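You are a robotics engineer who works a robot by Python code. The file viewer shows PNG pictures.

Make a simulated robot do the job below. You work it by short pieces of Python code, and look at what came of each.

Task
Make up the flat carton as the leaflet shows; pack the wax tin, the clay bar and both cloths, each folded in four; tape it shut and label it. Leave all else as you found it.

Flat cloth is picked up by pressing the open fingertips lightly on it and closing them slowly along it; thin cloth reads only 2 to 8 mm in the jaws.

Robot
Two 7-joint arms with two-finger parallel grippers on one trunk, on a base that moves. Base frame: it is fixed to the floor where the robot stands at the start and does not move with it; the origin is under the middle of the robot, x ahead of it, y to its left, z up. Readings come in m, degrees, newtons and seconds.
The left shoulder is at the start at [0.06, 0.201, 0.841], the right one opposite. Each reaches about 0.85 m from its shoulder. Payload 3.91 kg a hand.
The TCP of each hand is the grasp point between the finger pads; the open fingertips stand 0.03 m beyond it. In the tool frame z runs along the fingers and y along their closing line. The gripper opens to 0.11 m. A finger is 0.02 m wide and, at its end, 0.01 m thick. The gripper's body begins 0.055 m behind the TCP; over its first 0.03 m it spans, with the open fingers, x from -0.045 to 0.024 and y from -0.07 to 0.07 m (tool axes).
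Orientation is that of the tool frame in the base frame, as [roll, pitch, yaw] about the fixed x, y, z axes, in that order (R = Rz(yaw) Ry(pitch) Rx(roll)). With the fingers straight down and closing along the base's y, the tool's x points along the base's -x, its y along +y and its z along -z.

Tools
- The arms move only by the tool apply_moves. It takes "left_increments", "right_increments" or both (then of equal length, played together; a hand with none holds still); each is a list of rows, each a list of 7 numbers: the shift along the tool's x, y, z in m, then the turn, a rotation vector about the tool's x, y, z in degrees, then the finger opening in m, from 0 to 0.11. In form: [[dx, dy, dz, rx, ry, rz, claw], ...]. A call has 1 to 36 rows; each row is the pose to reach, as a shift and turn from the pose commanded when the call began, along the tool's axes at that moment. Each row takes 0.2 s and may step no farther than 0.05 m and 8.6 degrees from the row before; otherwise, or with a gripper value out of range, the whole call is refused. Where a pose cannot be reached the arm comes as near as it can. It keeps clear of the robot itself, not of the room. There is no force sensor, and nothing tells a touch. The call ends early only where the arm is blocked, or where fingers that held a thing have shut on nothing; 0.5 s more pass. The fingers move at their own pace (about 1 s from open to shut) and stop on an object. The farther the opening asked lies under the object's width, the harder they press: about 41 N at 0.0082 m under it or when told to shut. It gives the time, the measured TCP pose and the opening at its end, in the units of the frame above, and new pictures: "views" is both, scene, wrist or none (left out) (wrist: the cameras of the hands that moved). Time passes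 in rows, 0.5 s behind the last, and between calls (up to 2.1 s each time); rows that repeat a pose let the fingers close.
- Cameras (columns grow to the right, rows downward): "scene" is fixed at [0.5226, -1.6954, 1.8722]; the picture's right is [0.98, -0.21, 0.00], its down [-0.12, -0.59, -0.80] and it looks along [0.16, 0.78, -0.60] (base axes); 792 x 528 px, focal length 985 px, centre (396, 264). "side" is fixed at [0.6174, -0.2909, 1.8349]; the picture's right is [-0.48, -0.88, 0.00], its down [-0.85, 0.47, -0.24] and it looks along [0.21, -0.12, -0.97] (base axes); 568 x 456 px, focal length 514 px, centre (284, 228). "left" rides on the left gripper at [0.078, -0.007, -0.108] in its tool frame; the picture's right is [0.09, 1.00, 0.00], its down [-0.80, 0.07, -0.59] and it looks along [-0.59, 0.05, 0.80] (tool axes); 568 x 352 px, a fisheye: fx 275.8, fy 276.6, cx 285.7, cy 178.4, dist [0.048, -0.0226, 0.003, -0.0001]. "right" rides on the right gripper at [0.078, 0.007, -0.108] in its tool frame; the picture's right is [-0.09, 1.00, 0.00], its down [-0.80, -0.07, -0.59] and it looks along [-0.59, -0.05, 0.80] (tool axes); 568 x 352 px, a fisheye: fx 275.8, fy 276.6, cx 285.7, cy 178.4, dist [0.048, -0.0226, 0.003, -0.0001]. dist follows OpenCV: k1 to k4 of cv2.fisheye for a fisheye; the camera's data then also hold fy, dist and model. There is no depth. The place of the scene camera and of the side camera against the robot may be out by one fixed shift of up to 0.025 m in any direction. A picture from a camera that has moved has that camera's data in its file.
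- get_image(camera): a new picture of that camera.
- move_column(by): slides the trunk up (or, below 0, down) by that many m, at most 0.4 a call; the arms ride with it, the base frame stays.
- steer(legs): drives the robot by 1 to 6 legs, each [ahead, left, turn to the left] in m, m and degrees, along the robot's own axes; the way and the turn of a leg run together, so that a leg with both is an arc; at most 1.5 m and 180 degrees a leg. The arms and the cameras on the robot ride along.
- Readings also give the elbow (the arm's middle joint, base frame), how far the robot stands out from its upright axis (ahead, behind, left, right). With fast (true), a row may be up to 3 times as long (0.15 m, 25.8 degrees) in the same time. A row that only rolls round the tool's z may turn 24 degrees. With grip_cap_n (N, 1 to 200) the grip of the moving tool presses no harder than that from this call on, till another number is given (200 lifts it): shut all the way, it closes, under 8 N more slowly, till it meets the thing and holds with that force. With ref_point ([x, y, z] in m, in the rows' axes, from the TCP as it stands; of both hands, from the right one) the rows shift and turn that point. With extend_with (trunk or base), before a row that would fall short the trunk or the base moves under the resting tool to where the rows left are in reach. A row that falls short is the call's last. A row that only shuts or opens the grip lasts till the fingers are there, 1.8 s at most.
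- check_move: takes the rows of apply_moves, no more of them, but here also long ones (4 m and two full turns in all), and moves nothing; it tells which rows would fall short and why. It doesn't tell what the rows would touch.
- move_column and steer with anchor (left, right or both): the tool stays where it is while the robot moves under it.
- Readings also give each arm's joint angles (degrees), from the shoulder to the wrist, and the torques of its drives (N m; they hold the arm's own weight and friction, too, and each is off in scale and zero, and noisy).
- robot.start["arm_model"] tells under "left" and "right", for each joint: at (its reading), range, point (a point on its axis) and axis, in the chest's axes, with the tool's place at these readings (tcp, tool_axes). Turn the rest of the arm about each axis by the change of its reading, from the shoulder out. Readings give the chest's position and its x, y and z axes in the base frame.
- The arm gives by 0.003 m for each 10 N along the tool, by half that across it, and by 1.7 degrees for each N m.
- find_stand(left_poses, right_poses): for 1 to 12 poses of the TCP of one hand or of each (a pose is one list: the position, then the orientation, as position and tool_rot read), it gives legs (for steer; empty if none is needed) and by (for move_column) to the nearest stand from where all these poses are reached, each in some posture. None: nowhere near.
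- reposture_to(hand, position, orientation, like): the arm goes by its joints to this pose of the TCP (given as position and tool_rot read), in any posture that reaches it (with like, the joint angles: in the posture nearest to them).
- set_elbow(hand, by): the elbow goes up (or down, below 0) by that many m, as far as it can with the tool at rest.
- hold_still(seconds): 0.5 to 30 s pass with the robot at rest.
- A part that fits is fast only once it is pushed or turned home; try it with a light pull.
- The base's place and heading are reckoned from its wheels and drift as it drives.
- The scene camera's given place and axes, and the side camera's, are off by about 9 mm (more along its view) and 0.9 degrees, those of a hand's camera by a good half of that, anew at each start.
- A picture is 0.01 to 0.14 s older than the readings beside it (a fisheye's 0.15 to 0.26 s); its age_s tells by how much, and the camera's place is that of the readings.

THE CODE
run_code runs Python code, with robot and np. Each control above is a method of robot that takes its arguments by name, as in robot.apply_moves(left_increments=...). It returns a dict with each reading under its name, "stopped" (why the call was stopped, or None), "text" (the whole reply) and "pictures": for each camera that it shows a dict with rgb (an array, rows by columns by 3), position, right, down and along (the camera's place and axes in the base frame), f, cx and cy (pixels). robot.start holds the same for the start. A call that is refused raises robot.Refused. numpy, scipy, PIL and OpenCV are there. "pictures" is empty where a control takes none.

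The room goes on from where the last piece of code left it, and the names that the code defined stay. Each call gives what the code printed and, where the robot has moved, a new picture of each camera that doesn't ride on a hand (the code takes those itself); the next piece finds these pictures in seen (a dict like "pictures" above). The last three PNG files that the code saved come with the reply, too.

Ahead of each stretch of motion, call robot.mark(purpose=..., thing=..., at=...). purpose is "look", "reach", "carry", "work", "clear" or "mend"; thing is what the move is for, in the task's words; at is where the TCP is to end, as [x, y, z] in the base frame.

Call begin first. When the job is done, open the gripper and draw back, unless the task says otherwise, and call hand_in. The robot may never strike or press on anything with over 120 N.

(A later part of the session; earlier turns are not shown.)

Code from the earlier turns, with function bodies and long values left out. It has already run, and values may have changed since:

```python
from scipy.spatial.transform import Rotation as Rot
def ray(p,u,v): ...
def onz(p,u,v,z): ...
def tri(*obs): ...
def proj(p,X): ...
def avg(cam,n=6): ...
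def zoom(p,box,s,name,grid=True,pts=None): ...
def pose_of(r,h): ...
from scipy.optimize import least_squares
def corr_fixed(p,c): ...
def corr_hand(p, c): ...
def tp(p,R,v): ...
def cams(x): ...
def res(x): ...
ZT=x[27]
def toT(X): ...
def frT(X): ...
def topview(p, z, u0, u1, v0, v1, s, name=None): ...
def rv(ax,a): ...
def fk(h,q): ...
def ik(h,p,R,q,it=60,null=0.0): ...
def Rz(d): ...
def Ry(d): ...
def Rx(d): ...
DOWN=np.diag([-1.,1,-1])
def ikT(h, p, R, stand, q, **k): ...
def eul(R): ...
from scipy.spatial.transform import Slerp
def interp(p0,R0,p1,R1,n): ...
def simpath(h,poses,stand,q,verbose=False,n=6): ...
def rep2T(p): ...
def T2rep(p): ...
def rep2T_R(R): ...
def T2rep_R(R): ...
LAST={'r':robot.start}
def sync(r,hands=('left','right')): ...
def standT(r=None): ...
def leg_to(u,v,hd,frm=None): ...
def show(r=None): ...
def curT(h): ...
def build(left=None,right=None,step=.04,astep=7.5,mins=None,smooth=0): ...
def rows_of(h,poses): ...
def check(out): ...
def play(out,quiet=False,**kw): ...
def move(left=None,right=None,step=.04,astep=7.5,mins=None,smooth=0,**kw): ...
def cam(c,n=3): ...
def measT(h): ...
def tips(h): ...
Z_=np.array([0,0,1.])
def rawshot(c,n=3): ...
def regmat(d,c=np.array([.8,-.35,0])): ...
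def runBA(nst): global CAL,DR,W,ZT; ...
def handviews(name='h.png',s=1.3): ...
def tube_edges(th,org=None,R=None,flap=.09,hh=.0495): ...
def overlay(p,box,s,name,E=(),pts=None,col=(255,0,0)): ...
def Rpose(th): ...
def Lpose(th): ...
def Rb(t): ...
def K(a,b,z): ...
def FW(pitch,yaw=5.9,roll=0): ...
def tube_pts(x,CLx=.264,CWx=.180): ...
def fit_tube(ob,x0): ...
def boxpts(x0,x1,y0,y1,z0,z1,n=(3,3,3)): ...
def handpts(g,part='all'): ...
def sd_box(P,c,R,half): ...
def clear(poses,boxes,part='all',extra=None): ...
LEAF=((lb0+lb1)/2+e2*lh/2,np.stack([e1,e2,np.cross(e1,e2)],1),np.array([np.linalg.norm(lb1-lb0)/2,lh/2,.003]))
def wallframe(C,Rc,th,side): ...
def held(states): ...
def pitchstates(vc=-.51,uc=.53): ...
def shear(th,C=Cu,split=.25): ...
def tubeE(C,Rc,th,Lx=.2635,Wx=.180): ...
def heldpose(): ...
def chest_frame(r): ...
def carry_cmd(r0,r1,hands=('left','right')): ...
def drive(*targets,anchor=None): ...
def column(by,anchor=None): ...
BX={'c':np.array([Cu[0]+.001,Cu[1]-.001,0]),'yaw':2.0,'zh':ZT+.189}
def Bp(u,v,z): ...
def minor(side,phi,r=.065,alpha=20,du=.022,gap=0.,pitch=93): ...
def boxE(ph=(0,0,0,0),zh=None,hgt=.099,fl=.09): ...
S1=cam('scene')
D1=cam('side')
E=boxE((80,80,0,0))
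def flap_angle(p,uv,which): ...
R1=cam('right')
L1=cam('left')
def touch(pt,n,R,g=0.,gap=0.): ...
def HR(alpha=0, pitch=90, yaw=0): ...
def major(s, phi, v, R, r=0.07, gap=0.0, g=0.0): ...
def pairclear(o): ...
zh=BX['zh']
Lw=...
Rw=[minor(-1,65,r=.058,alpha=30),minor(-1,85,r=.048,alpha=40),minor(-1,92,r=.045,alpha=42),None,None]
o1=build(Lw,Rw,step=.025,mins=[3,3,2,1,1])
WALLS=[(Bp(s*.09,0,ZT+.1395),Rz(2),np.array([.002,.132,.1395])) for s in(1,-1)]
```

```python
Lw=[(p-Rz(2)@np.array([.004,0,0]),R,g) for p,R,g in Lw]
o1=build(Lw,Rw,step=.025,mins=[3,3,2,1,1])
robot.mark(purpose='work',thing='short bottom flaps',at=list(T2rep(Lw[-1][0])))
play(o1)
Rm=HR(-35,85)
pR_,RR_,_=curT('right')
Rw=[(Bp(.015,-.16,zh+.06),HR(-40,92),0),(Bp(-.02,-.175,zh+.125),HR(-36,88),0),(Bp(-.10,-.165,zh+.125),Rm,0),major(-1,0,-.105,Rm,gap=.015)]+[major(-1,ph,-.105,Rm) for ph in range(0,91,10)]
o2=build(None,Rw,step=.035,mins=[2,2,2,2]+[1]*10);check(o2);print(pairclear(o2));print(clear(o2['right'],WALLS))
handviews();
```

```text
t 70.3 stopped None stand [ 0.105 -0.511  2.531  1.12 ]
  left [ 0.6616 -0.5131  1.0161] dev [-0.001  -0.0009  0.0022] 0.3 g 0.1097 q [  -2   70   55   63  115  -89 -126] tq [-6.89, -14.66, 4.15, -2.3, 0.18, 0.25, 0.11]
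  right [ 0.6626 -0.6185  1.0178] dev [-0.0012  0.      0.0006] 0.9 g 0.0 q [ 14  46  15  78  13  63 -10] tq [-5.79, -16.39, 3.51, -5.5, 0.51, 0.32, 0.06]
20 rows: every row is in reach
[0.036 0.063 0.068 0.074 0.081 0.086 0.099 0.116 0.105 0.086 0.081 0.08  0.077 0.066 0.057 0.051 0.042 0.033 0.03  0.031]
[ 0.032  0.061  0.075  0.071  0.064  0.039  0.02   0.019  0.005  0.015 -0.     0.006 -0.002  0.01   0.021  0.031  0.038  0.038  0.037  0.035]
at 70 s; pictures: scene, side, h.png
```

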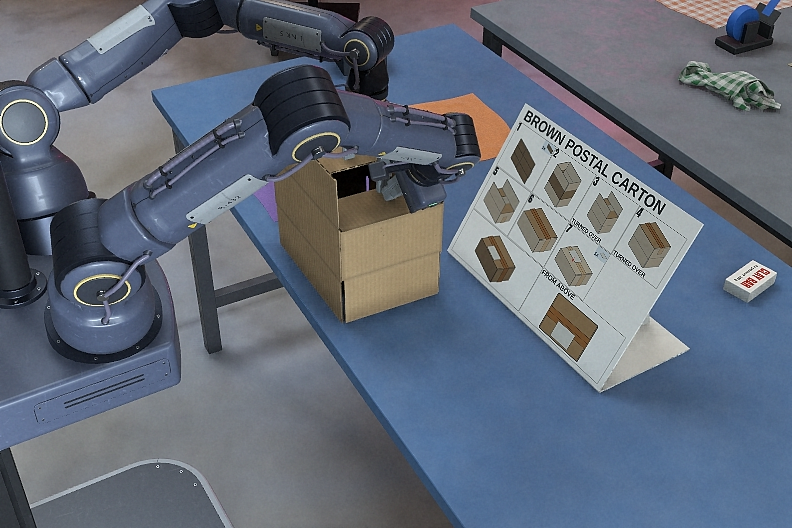

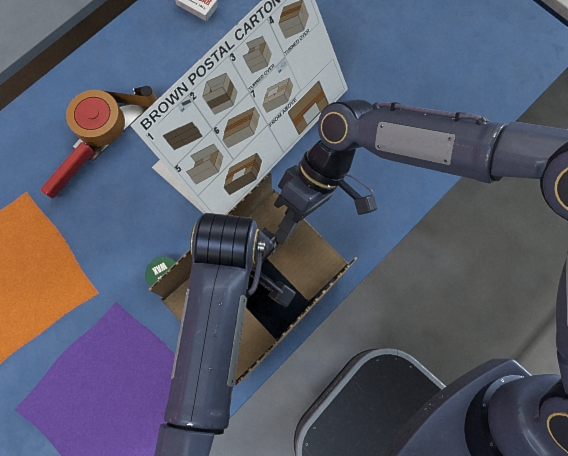

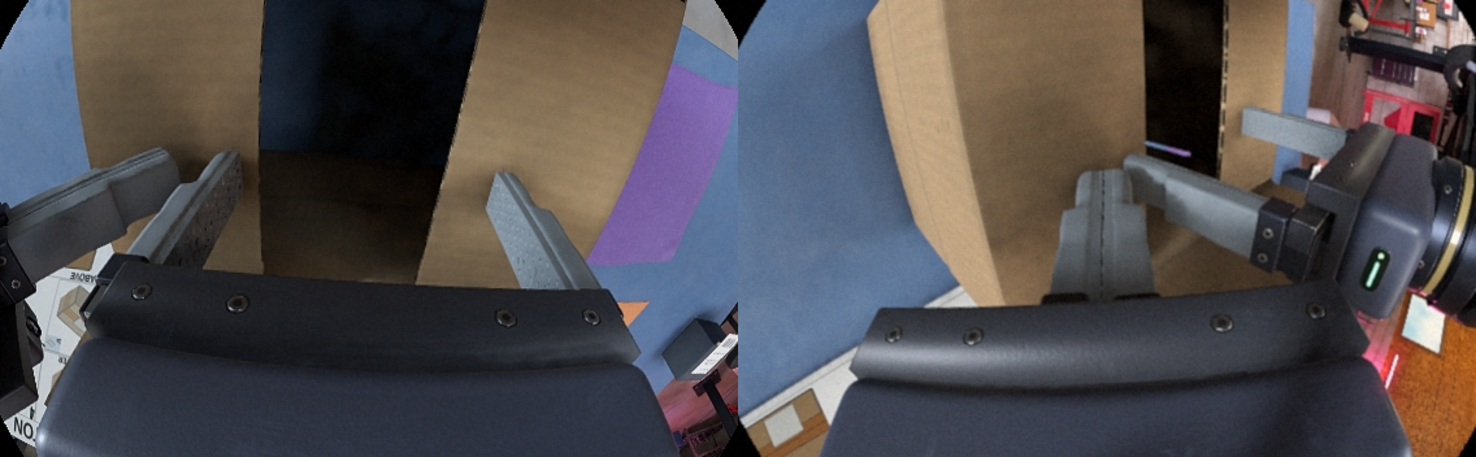

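```python
S1=cam('scene');D1=cam('side');E=boxE((94,94,0,0))
overlay(S1,(250,120,470,340),5,'z.png',E);overlay(D1,(130,160,370,400),4.5,'z2.png',E)
```

```text
at 70 s; pictures: z.png, z2.png
```

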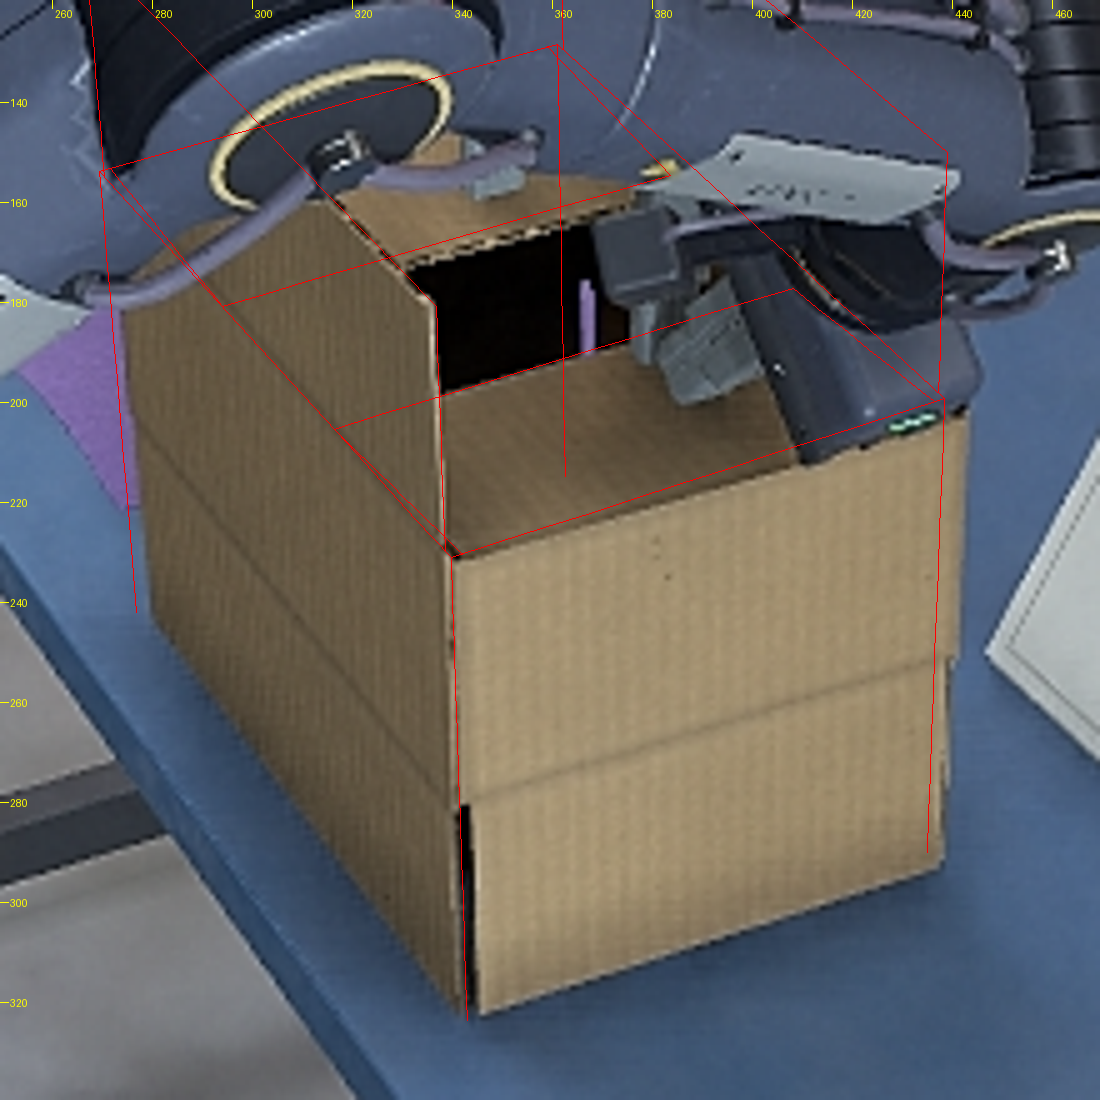

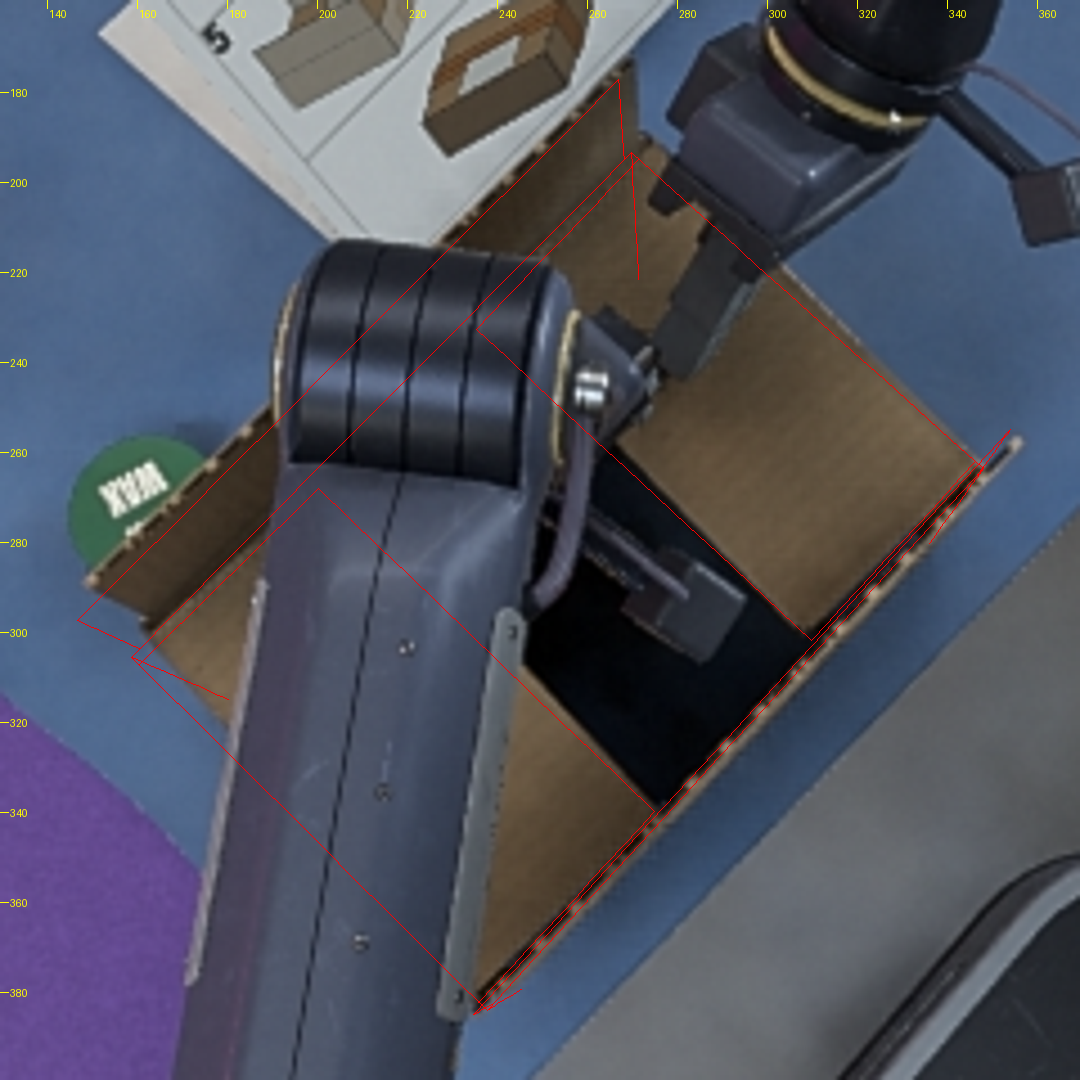

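```python
BX['c']=BX['c']+np.array([0,-.004,0])
Rw=[(Bp(.015,-.16,zh+.06),HR(-40,92),0),(Bp(-.03,-.18,zh+.12),HR(-36,88),0),(Bp(-.12,-.17,zh+.12),Rm,0),major(-1,0,-.105,Rm,gap=.018)]
Rw2=[major(-1,ph,-.105,Rm) for ph in range(0,91,10)]
o2=build(None,Rw+Rw2,step=.04,mins=[2,2,2,2]+[1]*10);print(pairclear(o2));print(clear(o2['right'],WALLS))
robot.mark(purpose='work',thing='near long bottom flap',at=list(T2rep(Rw2[-1][0])))
play(o2)
handviews();
```

```text
[0.038 0.067 0.078 0.092 0.101 0.117 0.135 0.115 0.091 0.085 0.084 0.079 0.068 0.059 0.053 0.045 0.037 0.034 0.035]
[ 0.033  0.064  0.072  0.057  0.032  0.023  0.026  0.017  0.018 -0.     0.006 -0.002  0.01   0.021  0.031  0.039  0.039  0.037  0.037]
t 74.4 stopped None stand [ 0.104 -0.511  2.531  1.12 ]
  left [ 0.6619 -0.5128  1.0163] dev [-0.0007 -0.0005  0.0024] 0.4 g 0.11 q [  -2   70   55   63  115  -89 -126] tq [-7.34, -13.75, 4.0, -1.44, 0.65, -0.29, 0.2]
  right [ 0.6171 -0.641   1.025 ] dev [-0.0011 -0.001   0.0028] 0.8 g 0.0 q [ 15  33  14  96  11  48 -10] tq [-3.61, -12.48, 2.41, -5.23, 0.18, -0.84, 0.05]
at 74 s; pictures: scene, side, h.png
```

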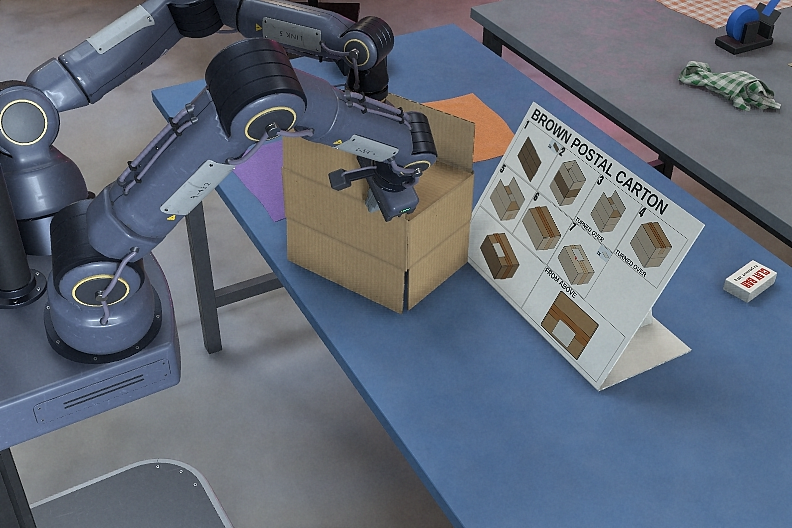

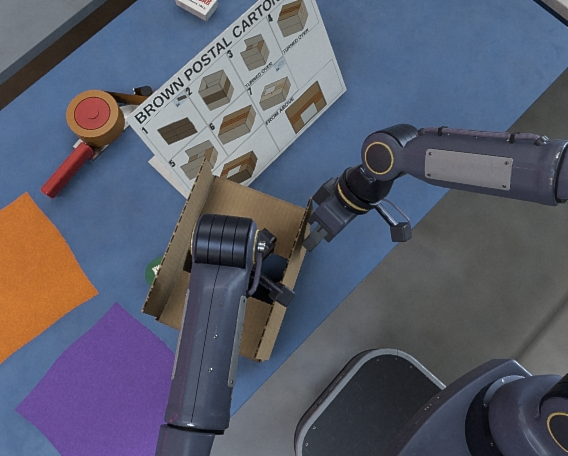

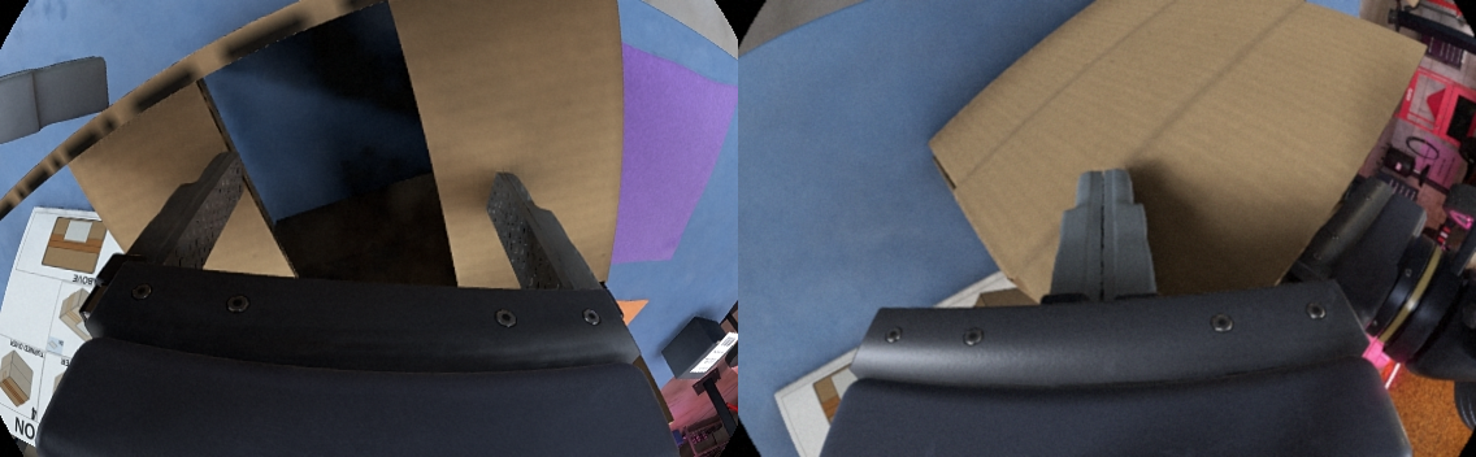

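```python
S1=cam('scene',5);D1=cam('side',5);L1=cam('left');R1=cam('right')
zoom(S1,(260,80,520,330),5,'z.png');zoom(D1,(120,130,350,380),5,'z2.png');zoom(L1,(0,0,568,352),2.5,'z3.png')
```

```text
at 74 s; pictures: z.png, z2.png, z3.png
```

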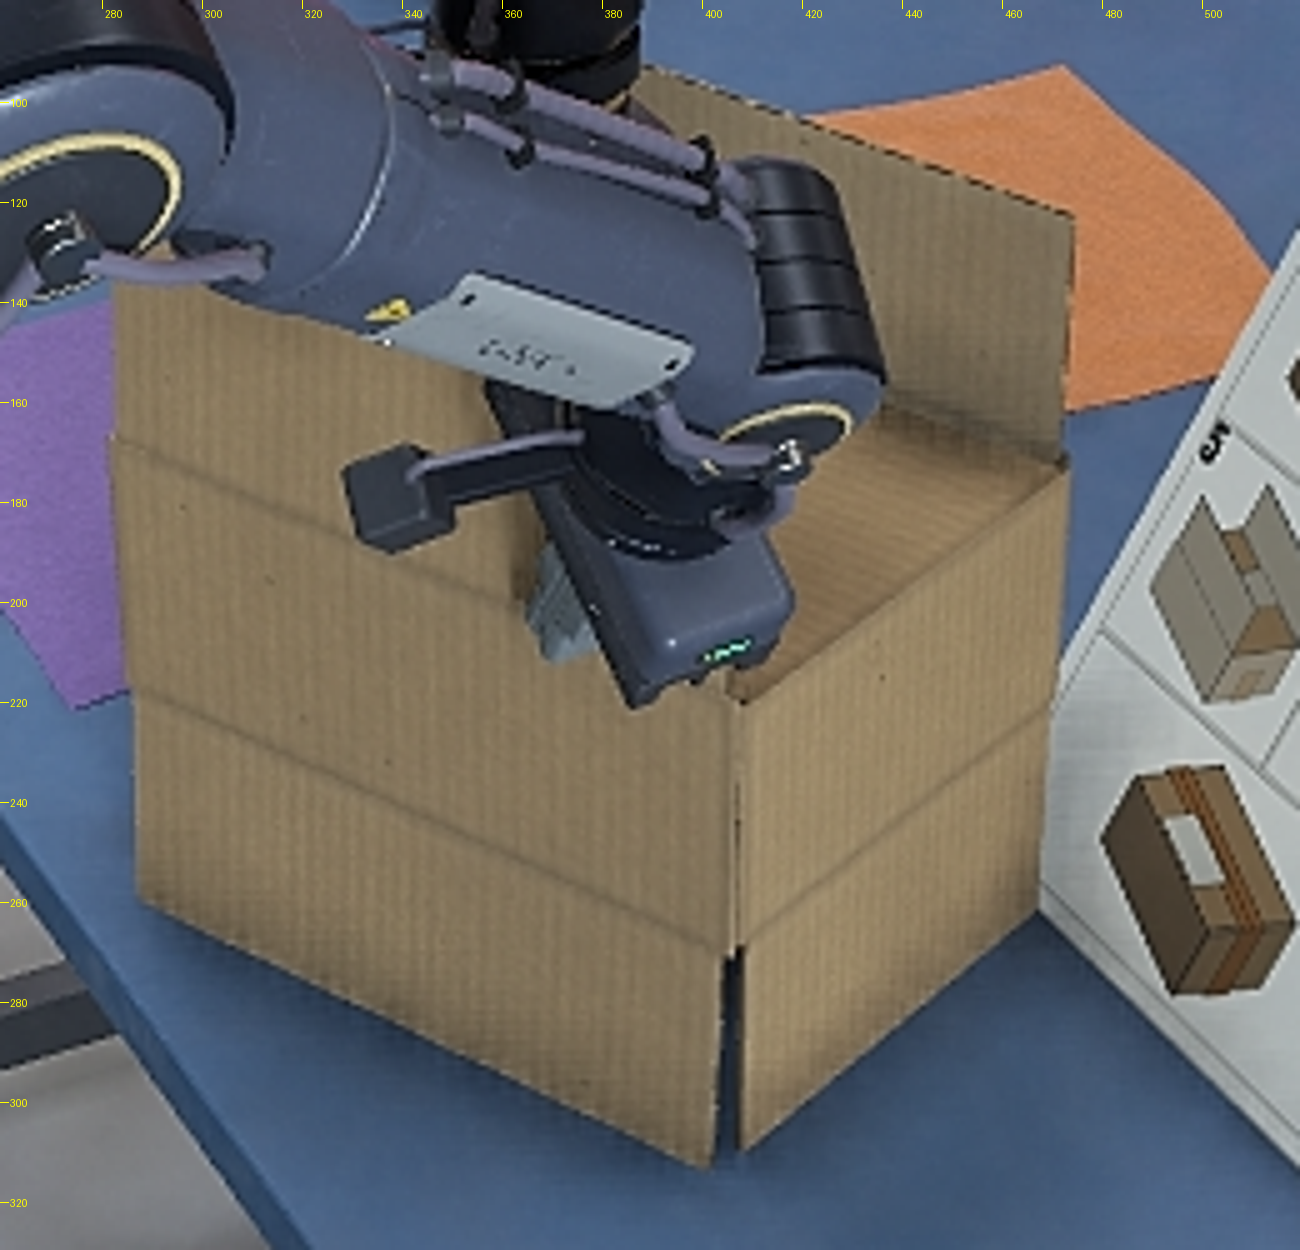

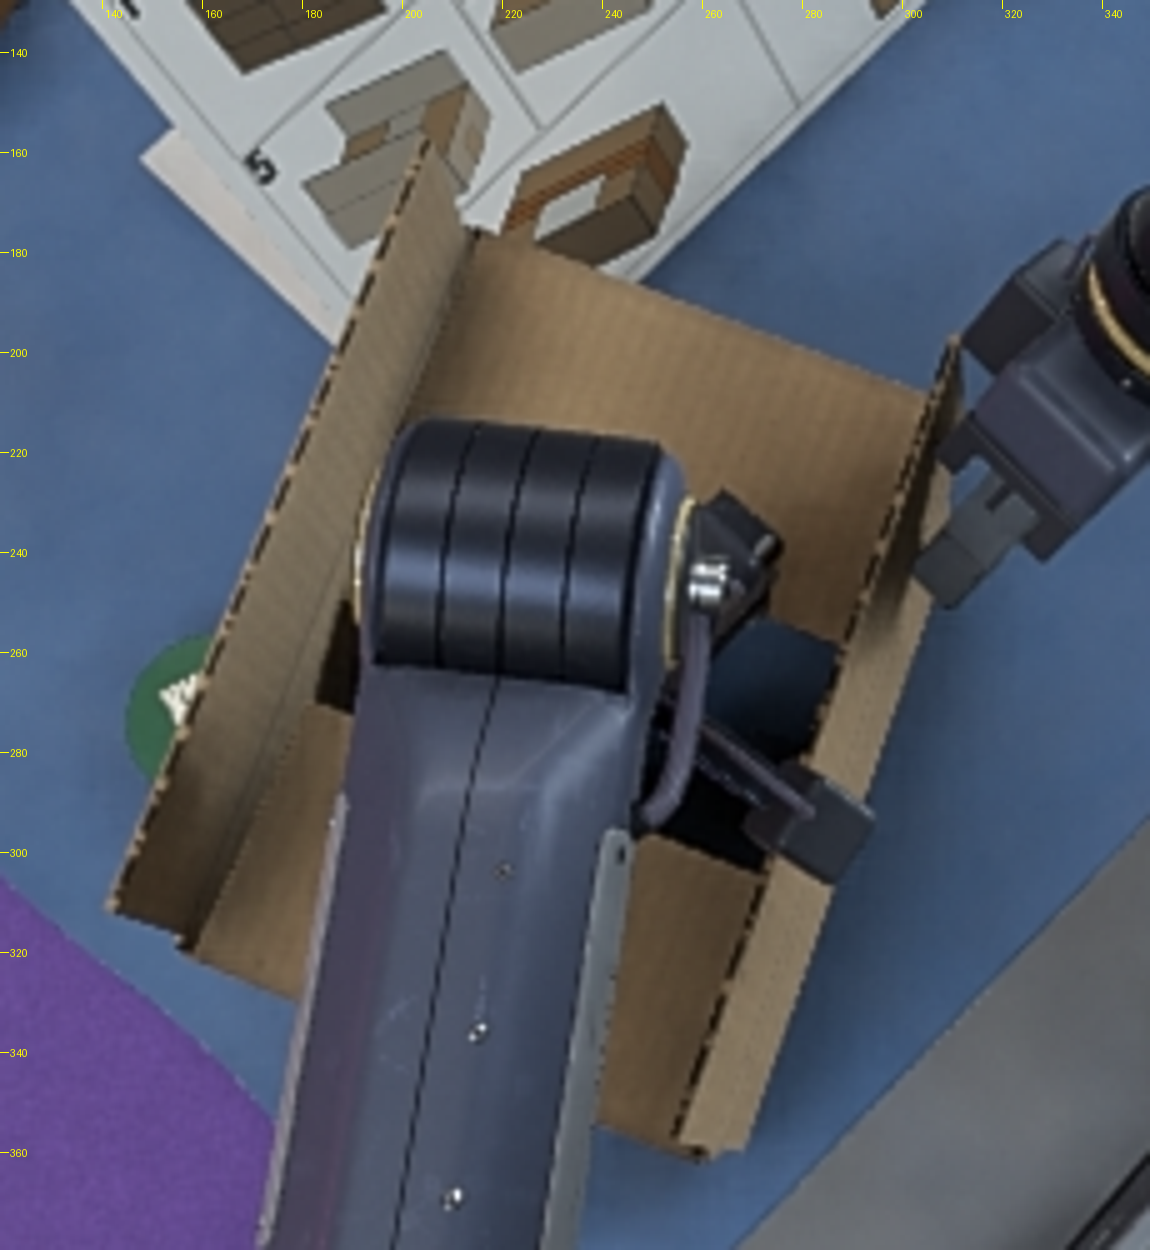

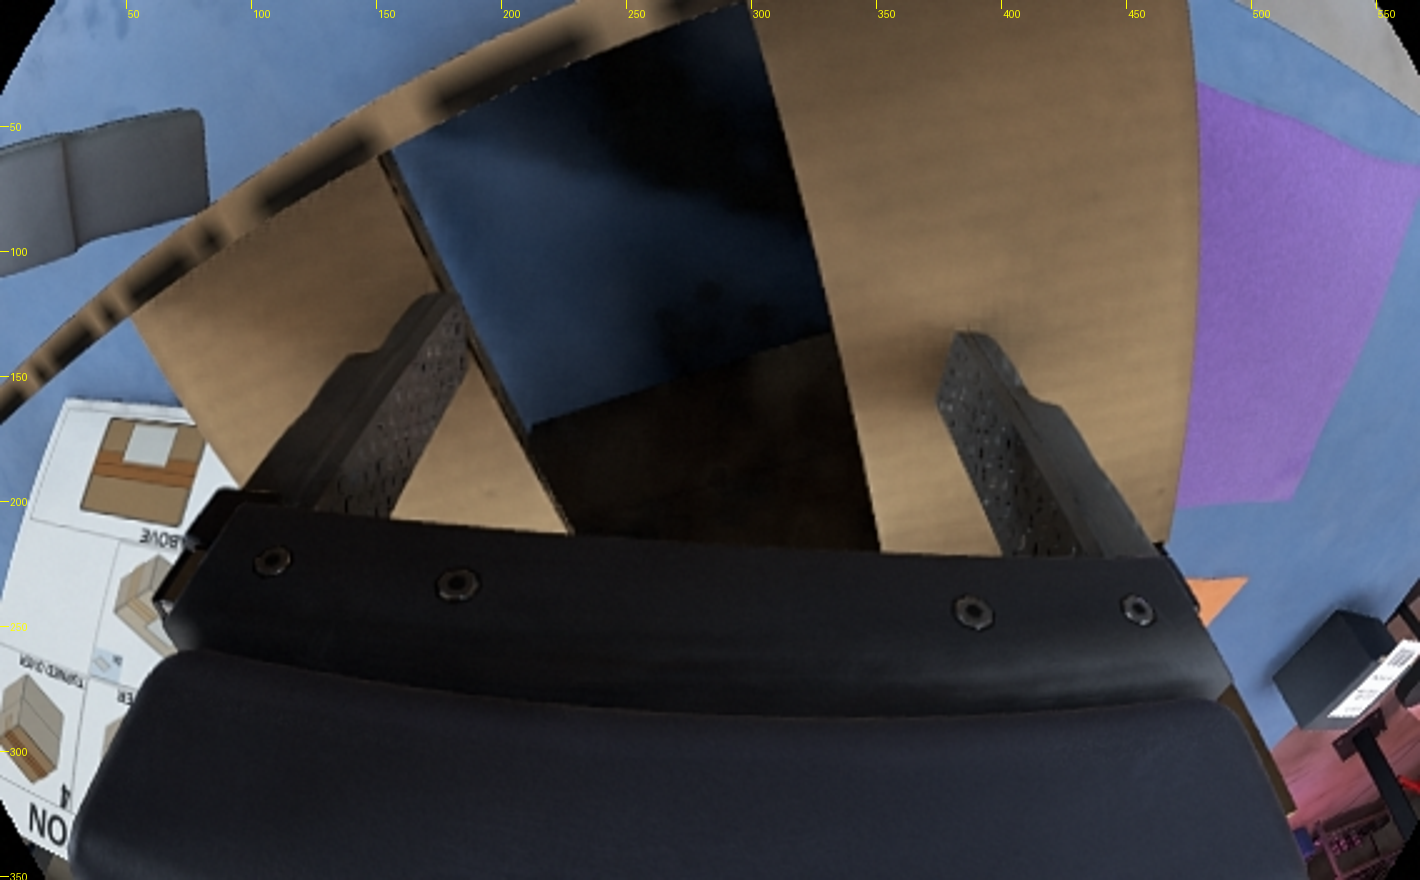

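```python
def boxpt(x,kind,su,sv,arg=0.):
    # x=[u,v,yaw,shear,zh]; shear>0: far side lies to the right
    a,b=.09,.13175;sh=np.radians(x[3]);Y=Rz(x[2]);c=np.array([x[0],x[1],0])
    base=np.array([su*a*np.cos(sh),sv*b-su*a*np.sin(sh),x[4]])
    if kind=='h': q=base+[0,0,arg]
    elif kind=='M':
        t=np.radians(arg);q=base+np.array([-su*.09*np.sin(t),-sv*.004,.09*np.cos(t)])
    elif kind=='m':
        t=np.radians(arg);n=np.array([-np.sin(sh),-np.cos(sh),0])*sv
        q=base-su*.004*np.array([np.cos(sh),-np.sin(sh),0])+n*.09*np.sin(t)+Z_*.09*np.cos(t)
    return c+Y@q
def fitbox(ob,x0,ang0={},fixz=None):
    keys=list(ang0)
    def r_(y):
        an=dict(zip(keys,y[5:]));r=[]
        for p,(kind,su,sv,arg),uv in ob:
            r+=list((proj(p,boxpt(y[:5],kind,su,sv,an.get(arg,arg)))[0]-uv)/(2.5 if p.get('model') else 1))
        r.append((y[4]-(fixz or x0[4]))/(.0005 if fixz else .003));r.append(y[3]/10)
        return np.array(r)
    s=least_squares(r_,list(x0)+[ang0[k] for k in keys],x_scale=[.01,.01,1,1,.01]+[1]*len(keys))
    print(s.x[:5],dict(zip(keys,s.x[5:].round(1))),s.fun.round(1));return s.x[:5],dict(zip(keys,s.x[5:]))
ob=[(S1,('h',-1,-1,0),(407,220.5)),(S1,('h',1,-1,0),(473,172)),(S1,('h',-1,1,0),(282,166.5)),(S1,('h',-1,-1,-.099),(407,269)),(S1,('h',1,-1,-.099),(469.5,221)),(S1,('h',-1,1,-.099),(285.5,217)),
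(D1,('h',1,-1,0),(214,175.5)),(D1,('h',1,1,0),(156,319)),(D1,('h',-1,1,0),(261,361.5)),(D1,('M',-1,-1,'n'),(310,196.5)),(D1,('M',-1,1,'n'),(254.5,358)),(D1,('M',1,-1,'f'),(205.5,157)),(D1,('M',1,1,'f'),(141.5,311)),(S1,('M',1,-1,'f'),(474.5,122.5))]
xb,an=fitbox(ob,[.69,-.52,24,0,zh],{'n':10,'f':0})
def setBX(x): BX['c']=np.array([x[0],x[1],0]);BX['yaw']=x[2];BX['zh']=x[4]
def inB(P): return (np.array(P)-BX['c']-Z_*BX['zh'])@Rz(BX['yaw'])
setBX(xb);print(inB(tips('left')));print(inB(tips('right')))
for a,b in [((533,100.5),(129.5,121)),((598.5,389.5),(346,90.5))]: print(tri((S1,*a),(D1,*b)))
```

```text
[ 0.6831 -0.5153 26.1128  2.2581  0.9876] {'n': np.float64(3.6), 'f': np.float64(-1.8)} [ 0.7 -0.4 -0.2  0.3 -1.1  0.7 -0.2  0.8  0.2 -0.6 -1.  -1.7  0.4 -0.8  0.5  0.6 -1.4 -0.4  0.5 -0.6 -0.  -0.6 -0.6 -0.4 -0.1  0.8  0.1  1.5 -0.1
  0.2]
[[-0.0321 -0.0423 -0.0015]
 [-0.0503 -0.0342 -0.001 ]
 [-0.0358 -0.0505 -0.0015]
 [-0.054  -0.0424 -0.0009]
 [ 0.0128  0.0581 -0.0017]
 [-0.0055  0.0663 -0.0011]
 [ 0.0165  0.0663 -0.0017]
 [-0.0018  0.0745 -0.0012]]
[[-0.0964 -0.0733  0.0137]
 [-0.1142 -0.0643  0.0124]
 [-0.0994 -0.08    0.0084]
 [-0.1172 -0.071   0.0072]
 [-0.0964 -0.0733  0.0137]
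 [-0.1142 -0.0643  0.0124]
 [-0.0934 -0.0666  0.0189]
 [-0.1112 -0.0577  0.0176]]
(array([ 0.9649, -0.5511,  1.0644]), [0.0035709159036797166, 0.003570915903679918])
(array([ 0.8302, -0.9719,  0.8012]), [0.0013815236859454662, 0.0013815236859453617])
at 74 s; pictures: none, as the robot has not moved
```

```python
def sidegrip(psi,v=-.104,r=.07,beta=75,flip=1,g=0.,bx=None):
    c,yw_,zh_=(BX['c'],BX['yaw'],BX['zh']) if bx is None else bx
    Y=Rz(yw_);t=np.radians(psi)
    p=c+Y@np.array([-.09+r*np.sin(t),v+.0035,zh_+r*np.cos(t)])
    return (p,Y@Ry(psi)@Rx(beta)@Rz(90*flip)@DOWN,g)
pR_,RR_,_=curT('right');q=LAST['r']['right_joint angles']
tgt=(np.array([.63,-.51,0]),0.,BX['zh'])
for flip in(1,-1):
    print(flip)
    ws=[(Bp(-.14,-.15,zh+.06),RR_,0),sidegrip(4,v=-.185,flip=flip),sidegrip(4,flip=flip),sidegrip(4,flip=flip,bx=tgt),sidegrip(62,flip=flip,bx=tgt),sidegrip(62,v=-.19,flip=flip,bx=tgt)]
    simpath('right',[w[:2] for w in ws],standT(),q,True)
```

```text
1
right [ 0.623 -0.712  1.048] err 0.0000 mar 57 [ 22.  31.  13.  89.  11.  58. -15.] elb [ 0.34 -0.86  1.37]
right [ 0.687 -0.716  1.057] err 0.0101 mar 2 [  32.   74.   52.   34.    0.  113. -101.] elb [ 0.46 -0.89  1.15]
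right [ 0.651 -0.643  1.057] err 0.0018 mar 17 [  33.   70.   53.   54.    2.   98. -100.] elb [ 0.45 -0.9   1.17]
right [ 0.545 -0.61   1.057] err 0.0000 mar 46 [  60.   55.   63.  106.   10.   49. -100.] elb [ 0.32 -0.99  1.22]
right [ 0.602 -0.61   1.021] err 0.0000 mar 42 [ 42.  63.  43.  81.  20.  73. -55.] elb [ 0.41 -0.94  1.19]
right [ 0.602 -0.696  1.021] err 0.0000 mar 29 [ 48.  62.  42.  75.  18.  86. -55.] elb [ 0.38 -0.96  1.19]
-1
right [ 0.623 -0.712  1.048] err 0.0000 mar 57 [ 22.  31.  13.  89.  11.  58. -15.] elb [ 0.34 -0.86  1.37]
right [ 0.687 -0.716  1.057] err 0.0101 mar 2 [ 32.  74.  52.  34.   0. 113.  79.] elb [ 0.46 -0.89  1.15]
right [ 0.651 -0.643  1.057] err 0.0019 mar 16 [31. 68. 46. 54.  7. 99. 77.] elb [ 0.45 -0.89  1.18]
right [ 0.545 -0.61   1.057] err 0.0000 mar 46 [ 53.  47.  49. 106.  26.  53.  66.] elb [ 0.33 -0.96  1.27]
right [ 0.602 -0.61   1.021] err 0.0000 mar 37 [ 33.  58.  26.  81.  34.  78. 115.] elb [ 0.42 -0.9   1.24]
right [ 0.602 -0.696  1.021] err 0.0000 mar 24 [ 38.  56.  21.  75.  33.  91. 114.] elb [ 0.4  -0.92  1.24]
at 74 s; pictures: none, as the robot has not moved
```

```python
def SG(psi,back=0.,g=0.,bx=None):
    p,R,g=sidegrip(psi,v=-.112,r=.073,beta=60,g=g,bx=bx);return (p-R[:,2]*back,R,g)
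def boxes(ph=(90,90,0,0),bx=None):
    c,yw_,zh_=(BX['c'],BX['yaw'],BX['zh']) if bx is None else bx;Y=Rz(yw_)
    B=[(c+Z_*(ZT+zh_)/2,Y,np.array([.092,.1335,(zh_-ZT)/2+.002]))]
    for k,s in((2,-1),(3,1)):
        Rf=Y@Ry(-s*ph[k]);B.append((c+Y@np.array([s*.09,0,zh_])+Rf[:,2]*.045,Rf,np.array([.002,.128,.045])))
    return B
R1_=SG(4)[1];sl=Slerp([0,1],Rot.from_matrix([RR_,R1_]))
Rw=[(Bp(-.135,-.11,zh+.05),sl(.1).as_matrix(),.02),(Bp(-.135,-.175,zh+.095),sl(.7).as_matrix(),.045),SG(4,.07,.045)]
o=build(None,Rw,step=.03,smooth=1);check(o);print(clear(o['right'],boxes((90,90,4,0))+[LEAF]));print(pairclear(o))
simpath('right',[w[:2] for w in Rw],standT(),q,True)
for ps in(30,50,60,65): print(ps,clear([SG(ps,0,.003,tgt),SG(ps,0,.02,tgt)],boxes(bx=tgt)[:1]))
```

```text
16 rows: every row is in reach
[0.012 0.021 0.026 0.023 0.021 0.021 0.022 0.024 0.027 0.03  0.031 0.026 0.02  0.017 0.019 0.026]
[0.053 0.063 0.07  0.075 0.078 0.083 0.089 0.097 0.105 0.113 0.116 0.111 0.102 0.095 0.089 0.081]
right [ 0.61  -0.674  1.038] err 0.0000 mar 58 [ 24.  32.  18.  94.  12.  54. -25.] elb [ 0.34 -0.87  1.37]
right [ 0.639 -0.732  1.083] err 0.0000 mar 25 [ 38.  49.  37.  64.   7.  90. -81.] elb [ 0.38 -0.92  1.28]
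right [ 0.684 -0.703  1.095] err 0.0000 mar 3 [  25.   65.   43.   35.   -2.  112. -102.] elb [ 0.46 -0.87  1.21]
30 [0.035 0.031]
50 [0.021 0.014]
60 [0.011 0.005]
65 [ 0.008 -0.   ]
at 74 s; pictures: scene, side
```

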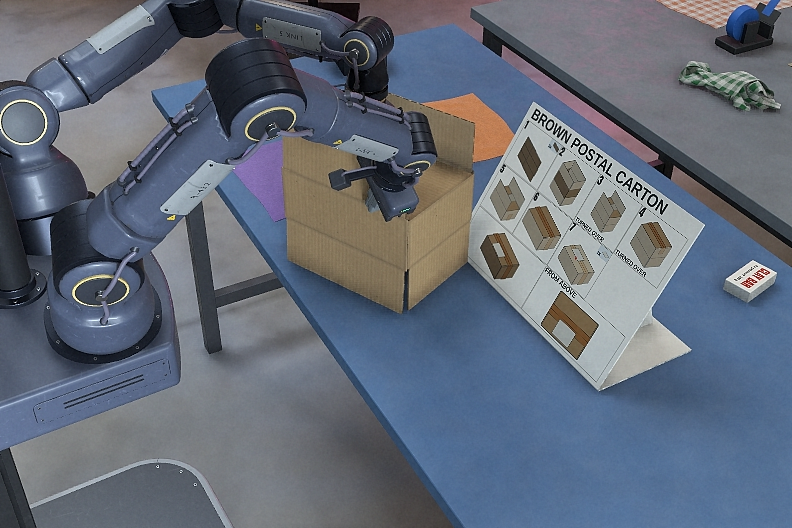

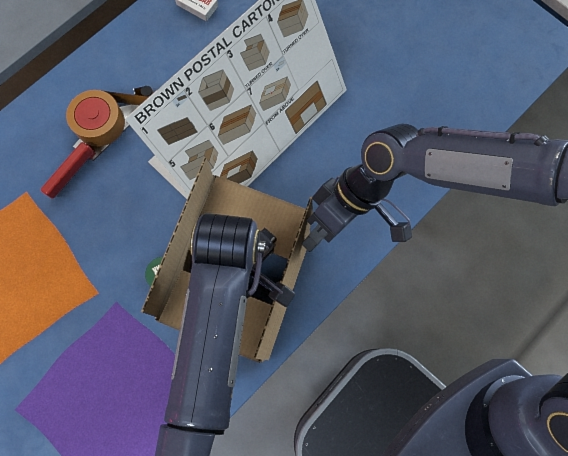

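```python
Rw[-1]=SG(4,.06,.045)
robot.mark(purpose='mend',thing='near long bottom flap',at=list(T2rep(SG(4)[0])))
move(None,Rw,step=.03,smooth=1)
R1=cam('right');overlay(R1,(0,0,568,352),2,'z.png',boxE((93,93,4,-2)))
```

```text
t 78.1 stopped None stand [ 0.105 -0.511  2.531  1.12 ]
  left [ 0.6607 -0.5137  1.0159] dev [-0.0019 -0.0014  0.002 ] 0.2 g 0.1097 q [  -2   70   56   63  115  -89 -126] tq [-6.04, -15.14, 3.88, -2.67, -0.15, 0.15, 0.12]
  right [ 0.6791 -0.6964  1.0906] dev [-0.0003 -0.0005  0.0002] 0.7 g 0.045 q [  26   62   41   42    1  108 -102] tq [-5.65, -19.31, 4.16, -3.99, 0.87, 0.4, -0.03]
at 78 s; pictures: scene, side, z.png
```

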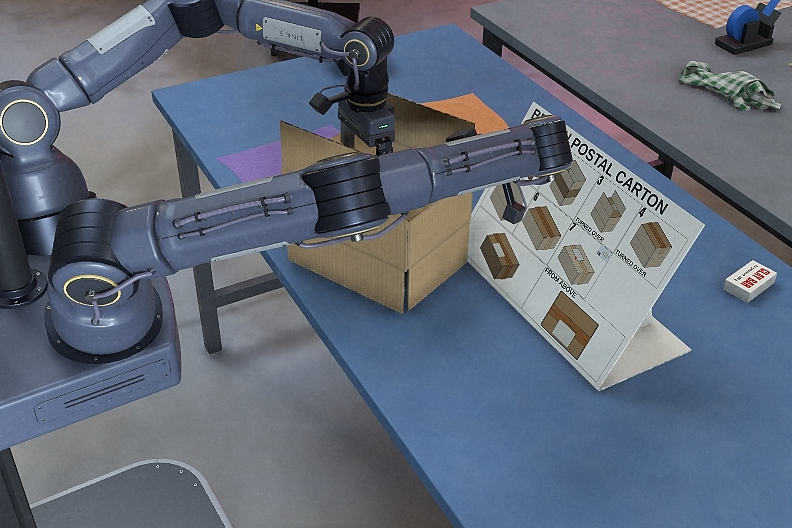

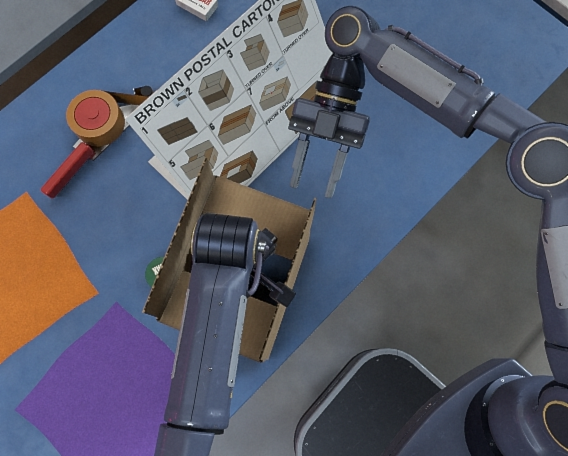

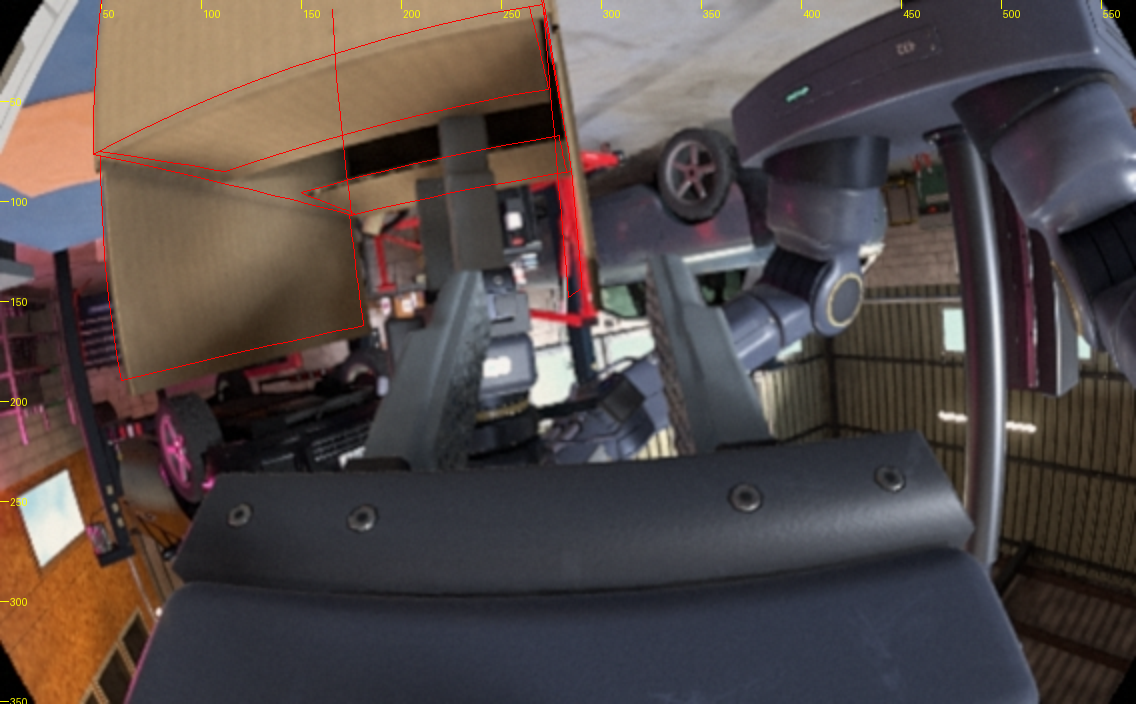

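```python
BX['c']=BX['c']+Rz(BX['yaw'])@np.array([-.002,0,0])
move(None,[SG(1,0,.03),SG(1,0,0.)],step=.025,grip_cap_n=40)
pL_,RL_,_=curT('left');rel0=inB(pL_);rel1=np.array([.024,0,rel0[2]])
c0_,y0_=BX['c'].copy(),BX['yaw']
Lw=[];Rw=[]
for s in np.linspace(0,1,9)[1:]:
    bx=(c0_+(tgt[0]-c0_)*s,y0_*(1-s),BX['zh'])
    Rw.append(SG(1,bx=bx))
    Lw.append((bx[0]+Z_*BX['zh']+Rz(bx[1])@(rel0+(rel1-rel0)*s),Rz(-2*s)@RL_,.11))
robot.mark(purpose='mend',thing='carton',at=list(T2rep(Rw[-1][0])))
move(Lw,Rw,step=.02)
BX['c'],BX['yaw']=tgt[0].copy(),0.
S1=cam('scene');D1=cam('side');E=boxE((94,94,0,0))
overlay(S1,(250,90,470,340),4,'z.png',E);overlay(D1,(130,160,370,400),4,'z2.png',E);handviews();
```

```text
t 79.7 stopped None stand [ 0.105 -0.511  2.531  1.12 ]
  left [ 0.6611 -0.5134  1.0158] dev [-0.0015 -0.0011  0.0019] 0.3 g 0.11 q [  -2   70   55   63  115  -89 -126] tq [-6.98, -14.82, 3.89, -2.45, 0.13, -0.03, 0.12]
  right [ 0.6483 -0.6539  1.0613] dev [-0.0011 -0.0012  0.0007] 0.7 g 0.0029 q [  30   59   42   61    1   93 -106] tq [-6.47, -17.52, 5.08, -4.28, 0.93, -0.11, 0.01]
t 81.7 stopped None stand [ 0.105 -0.511  2.531  1.12 ]
  left [ 0.6518 -0.5112  1.0162] dev [-0.0022 -0.0012  0.0023] 0.6 g 0.1097 q [  -1   69   56   65  116  -89 -126] tq [-5.77, -14.83, 3.78, -3.45, -0.57, 0.52, 0.06]
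  right [ 0.5418 -0.6199  1.0616] dev [ 0.0005 -0.0014  0.001 ] 0.9 g 0.0029 q [  51   36   50  110   18   49 -105] tq [-4.58, -12.04, 5.15, -2.01, 0.53, 1.41, 0.1]
at 82 s; pictures: scene, side, z.png, z2.png, h.png
```

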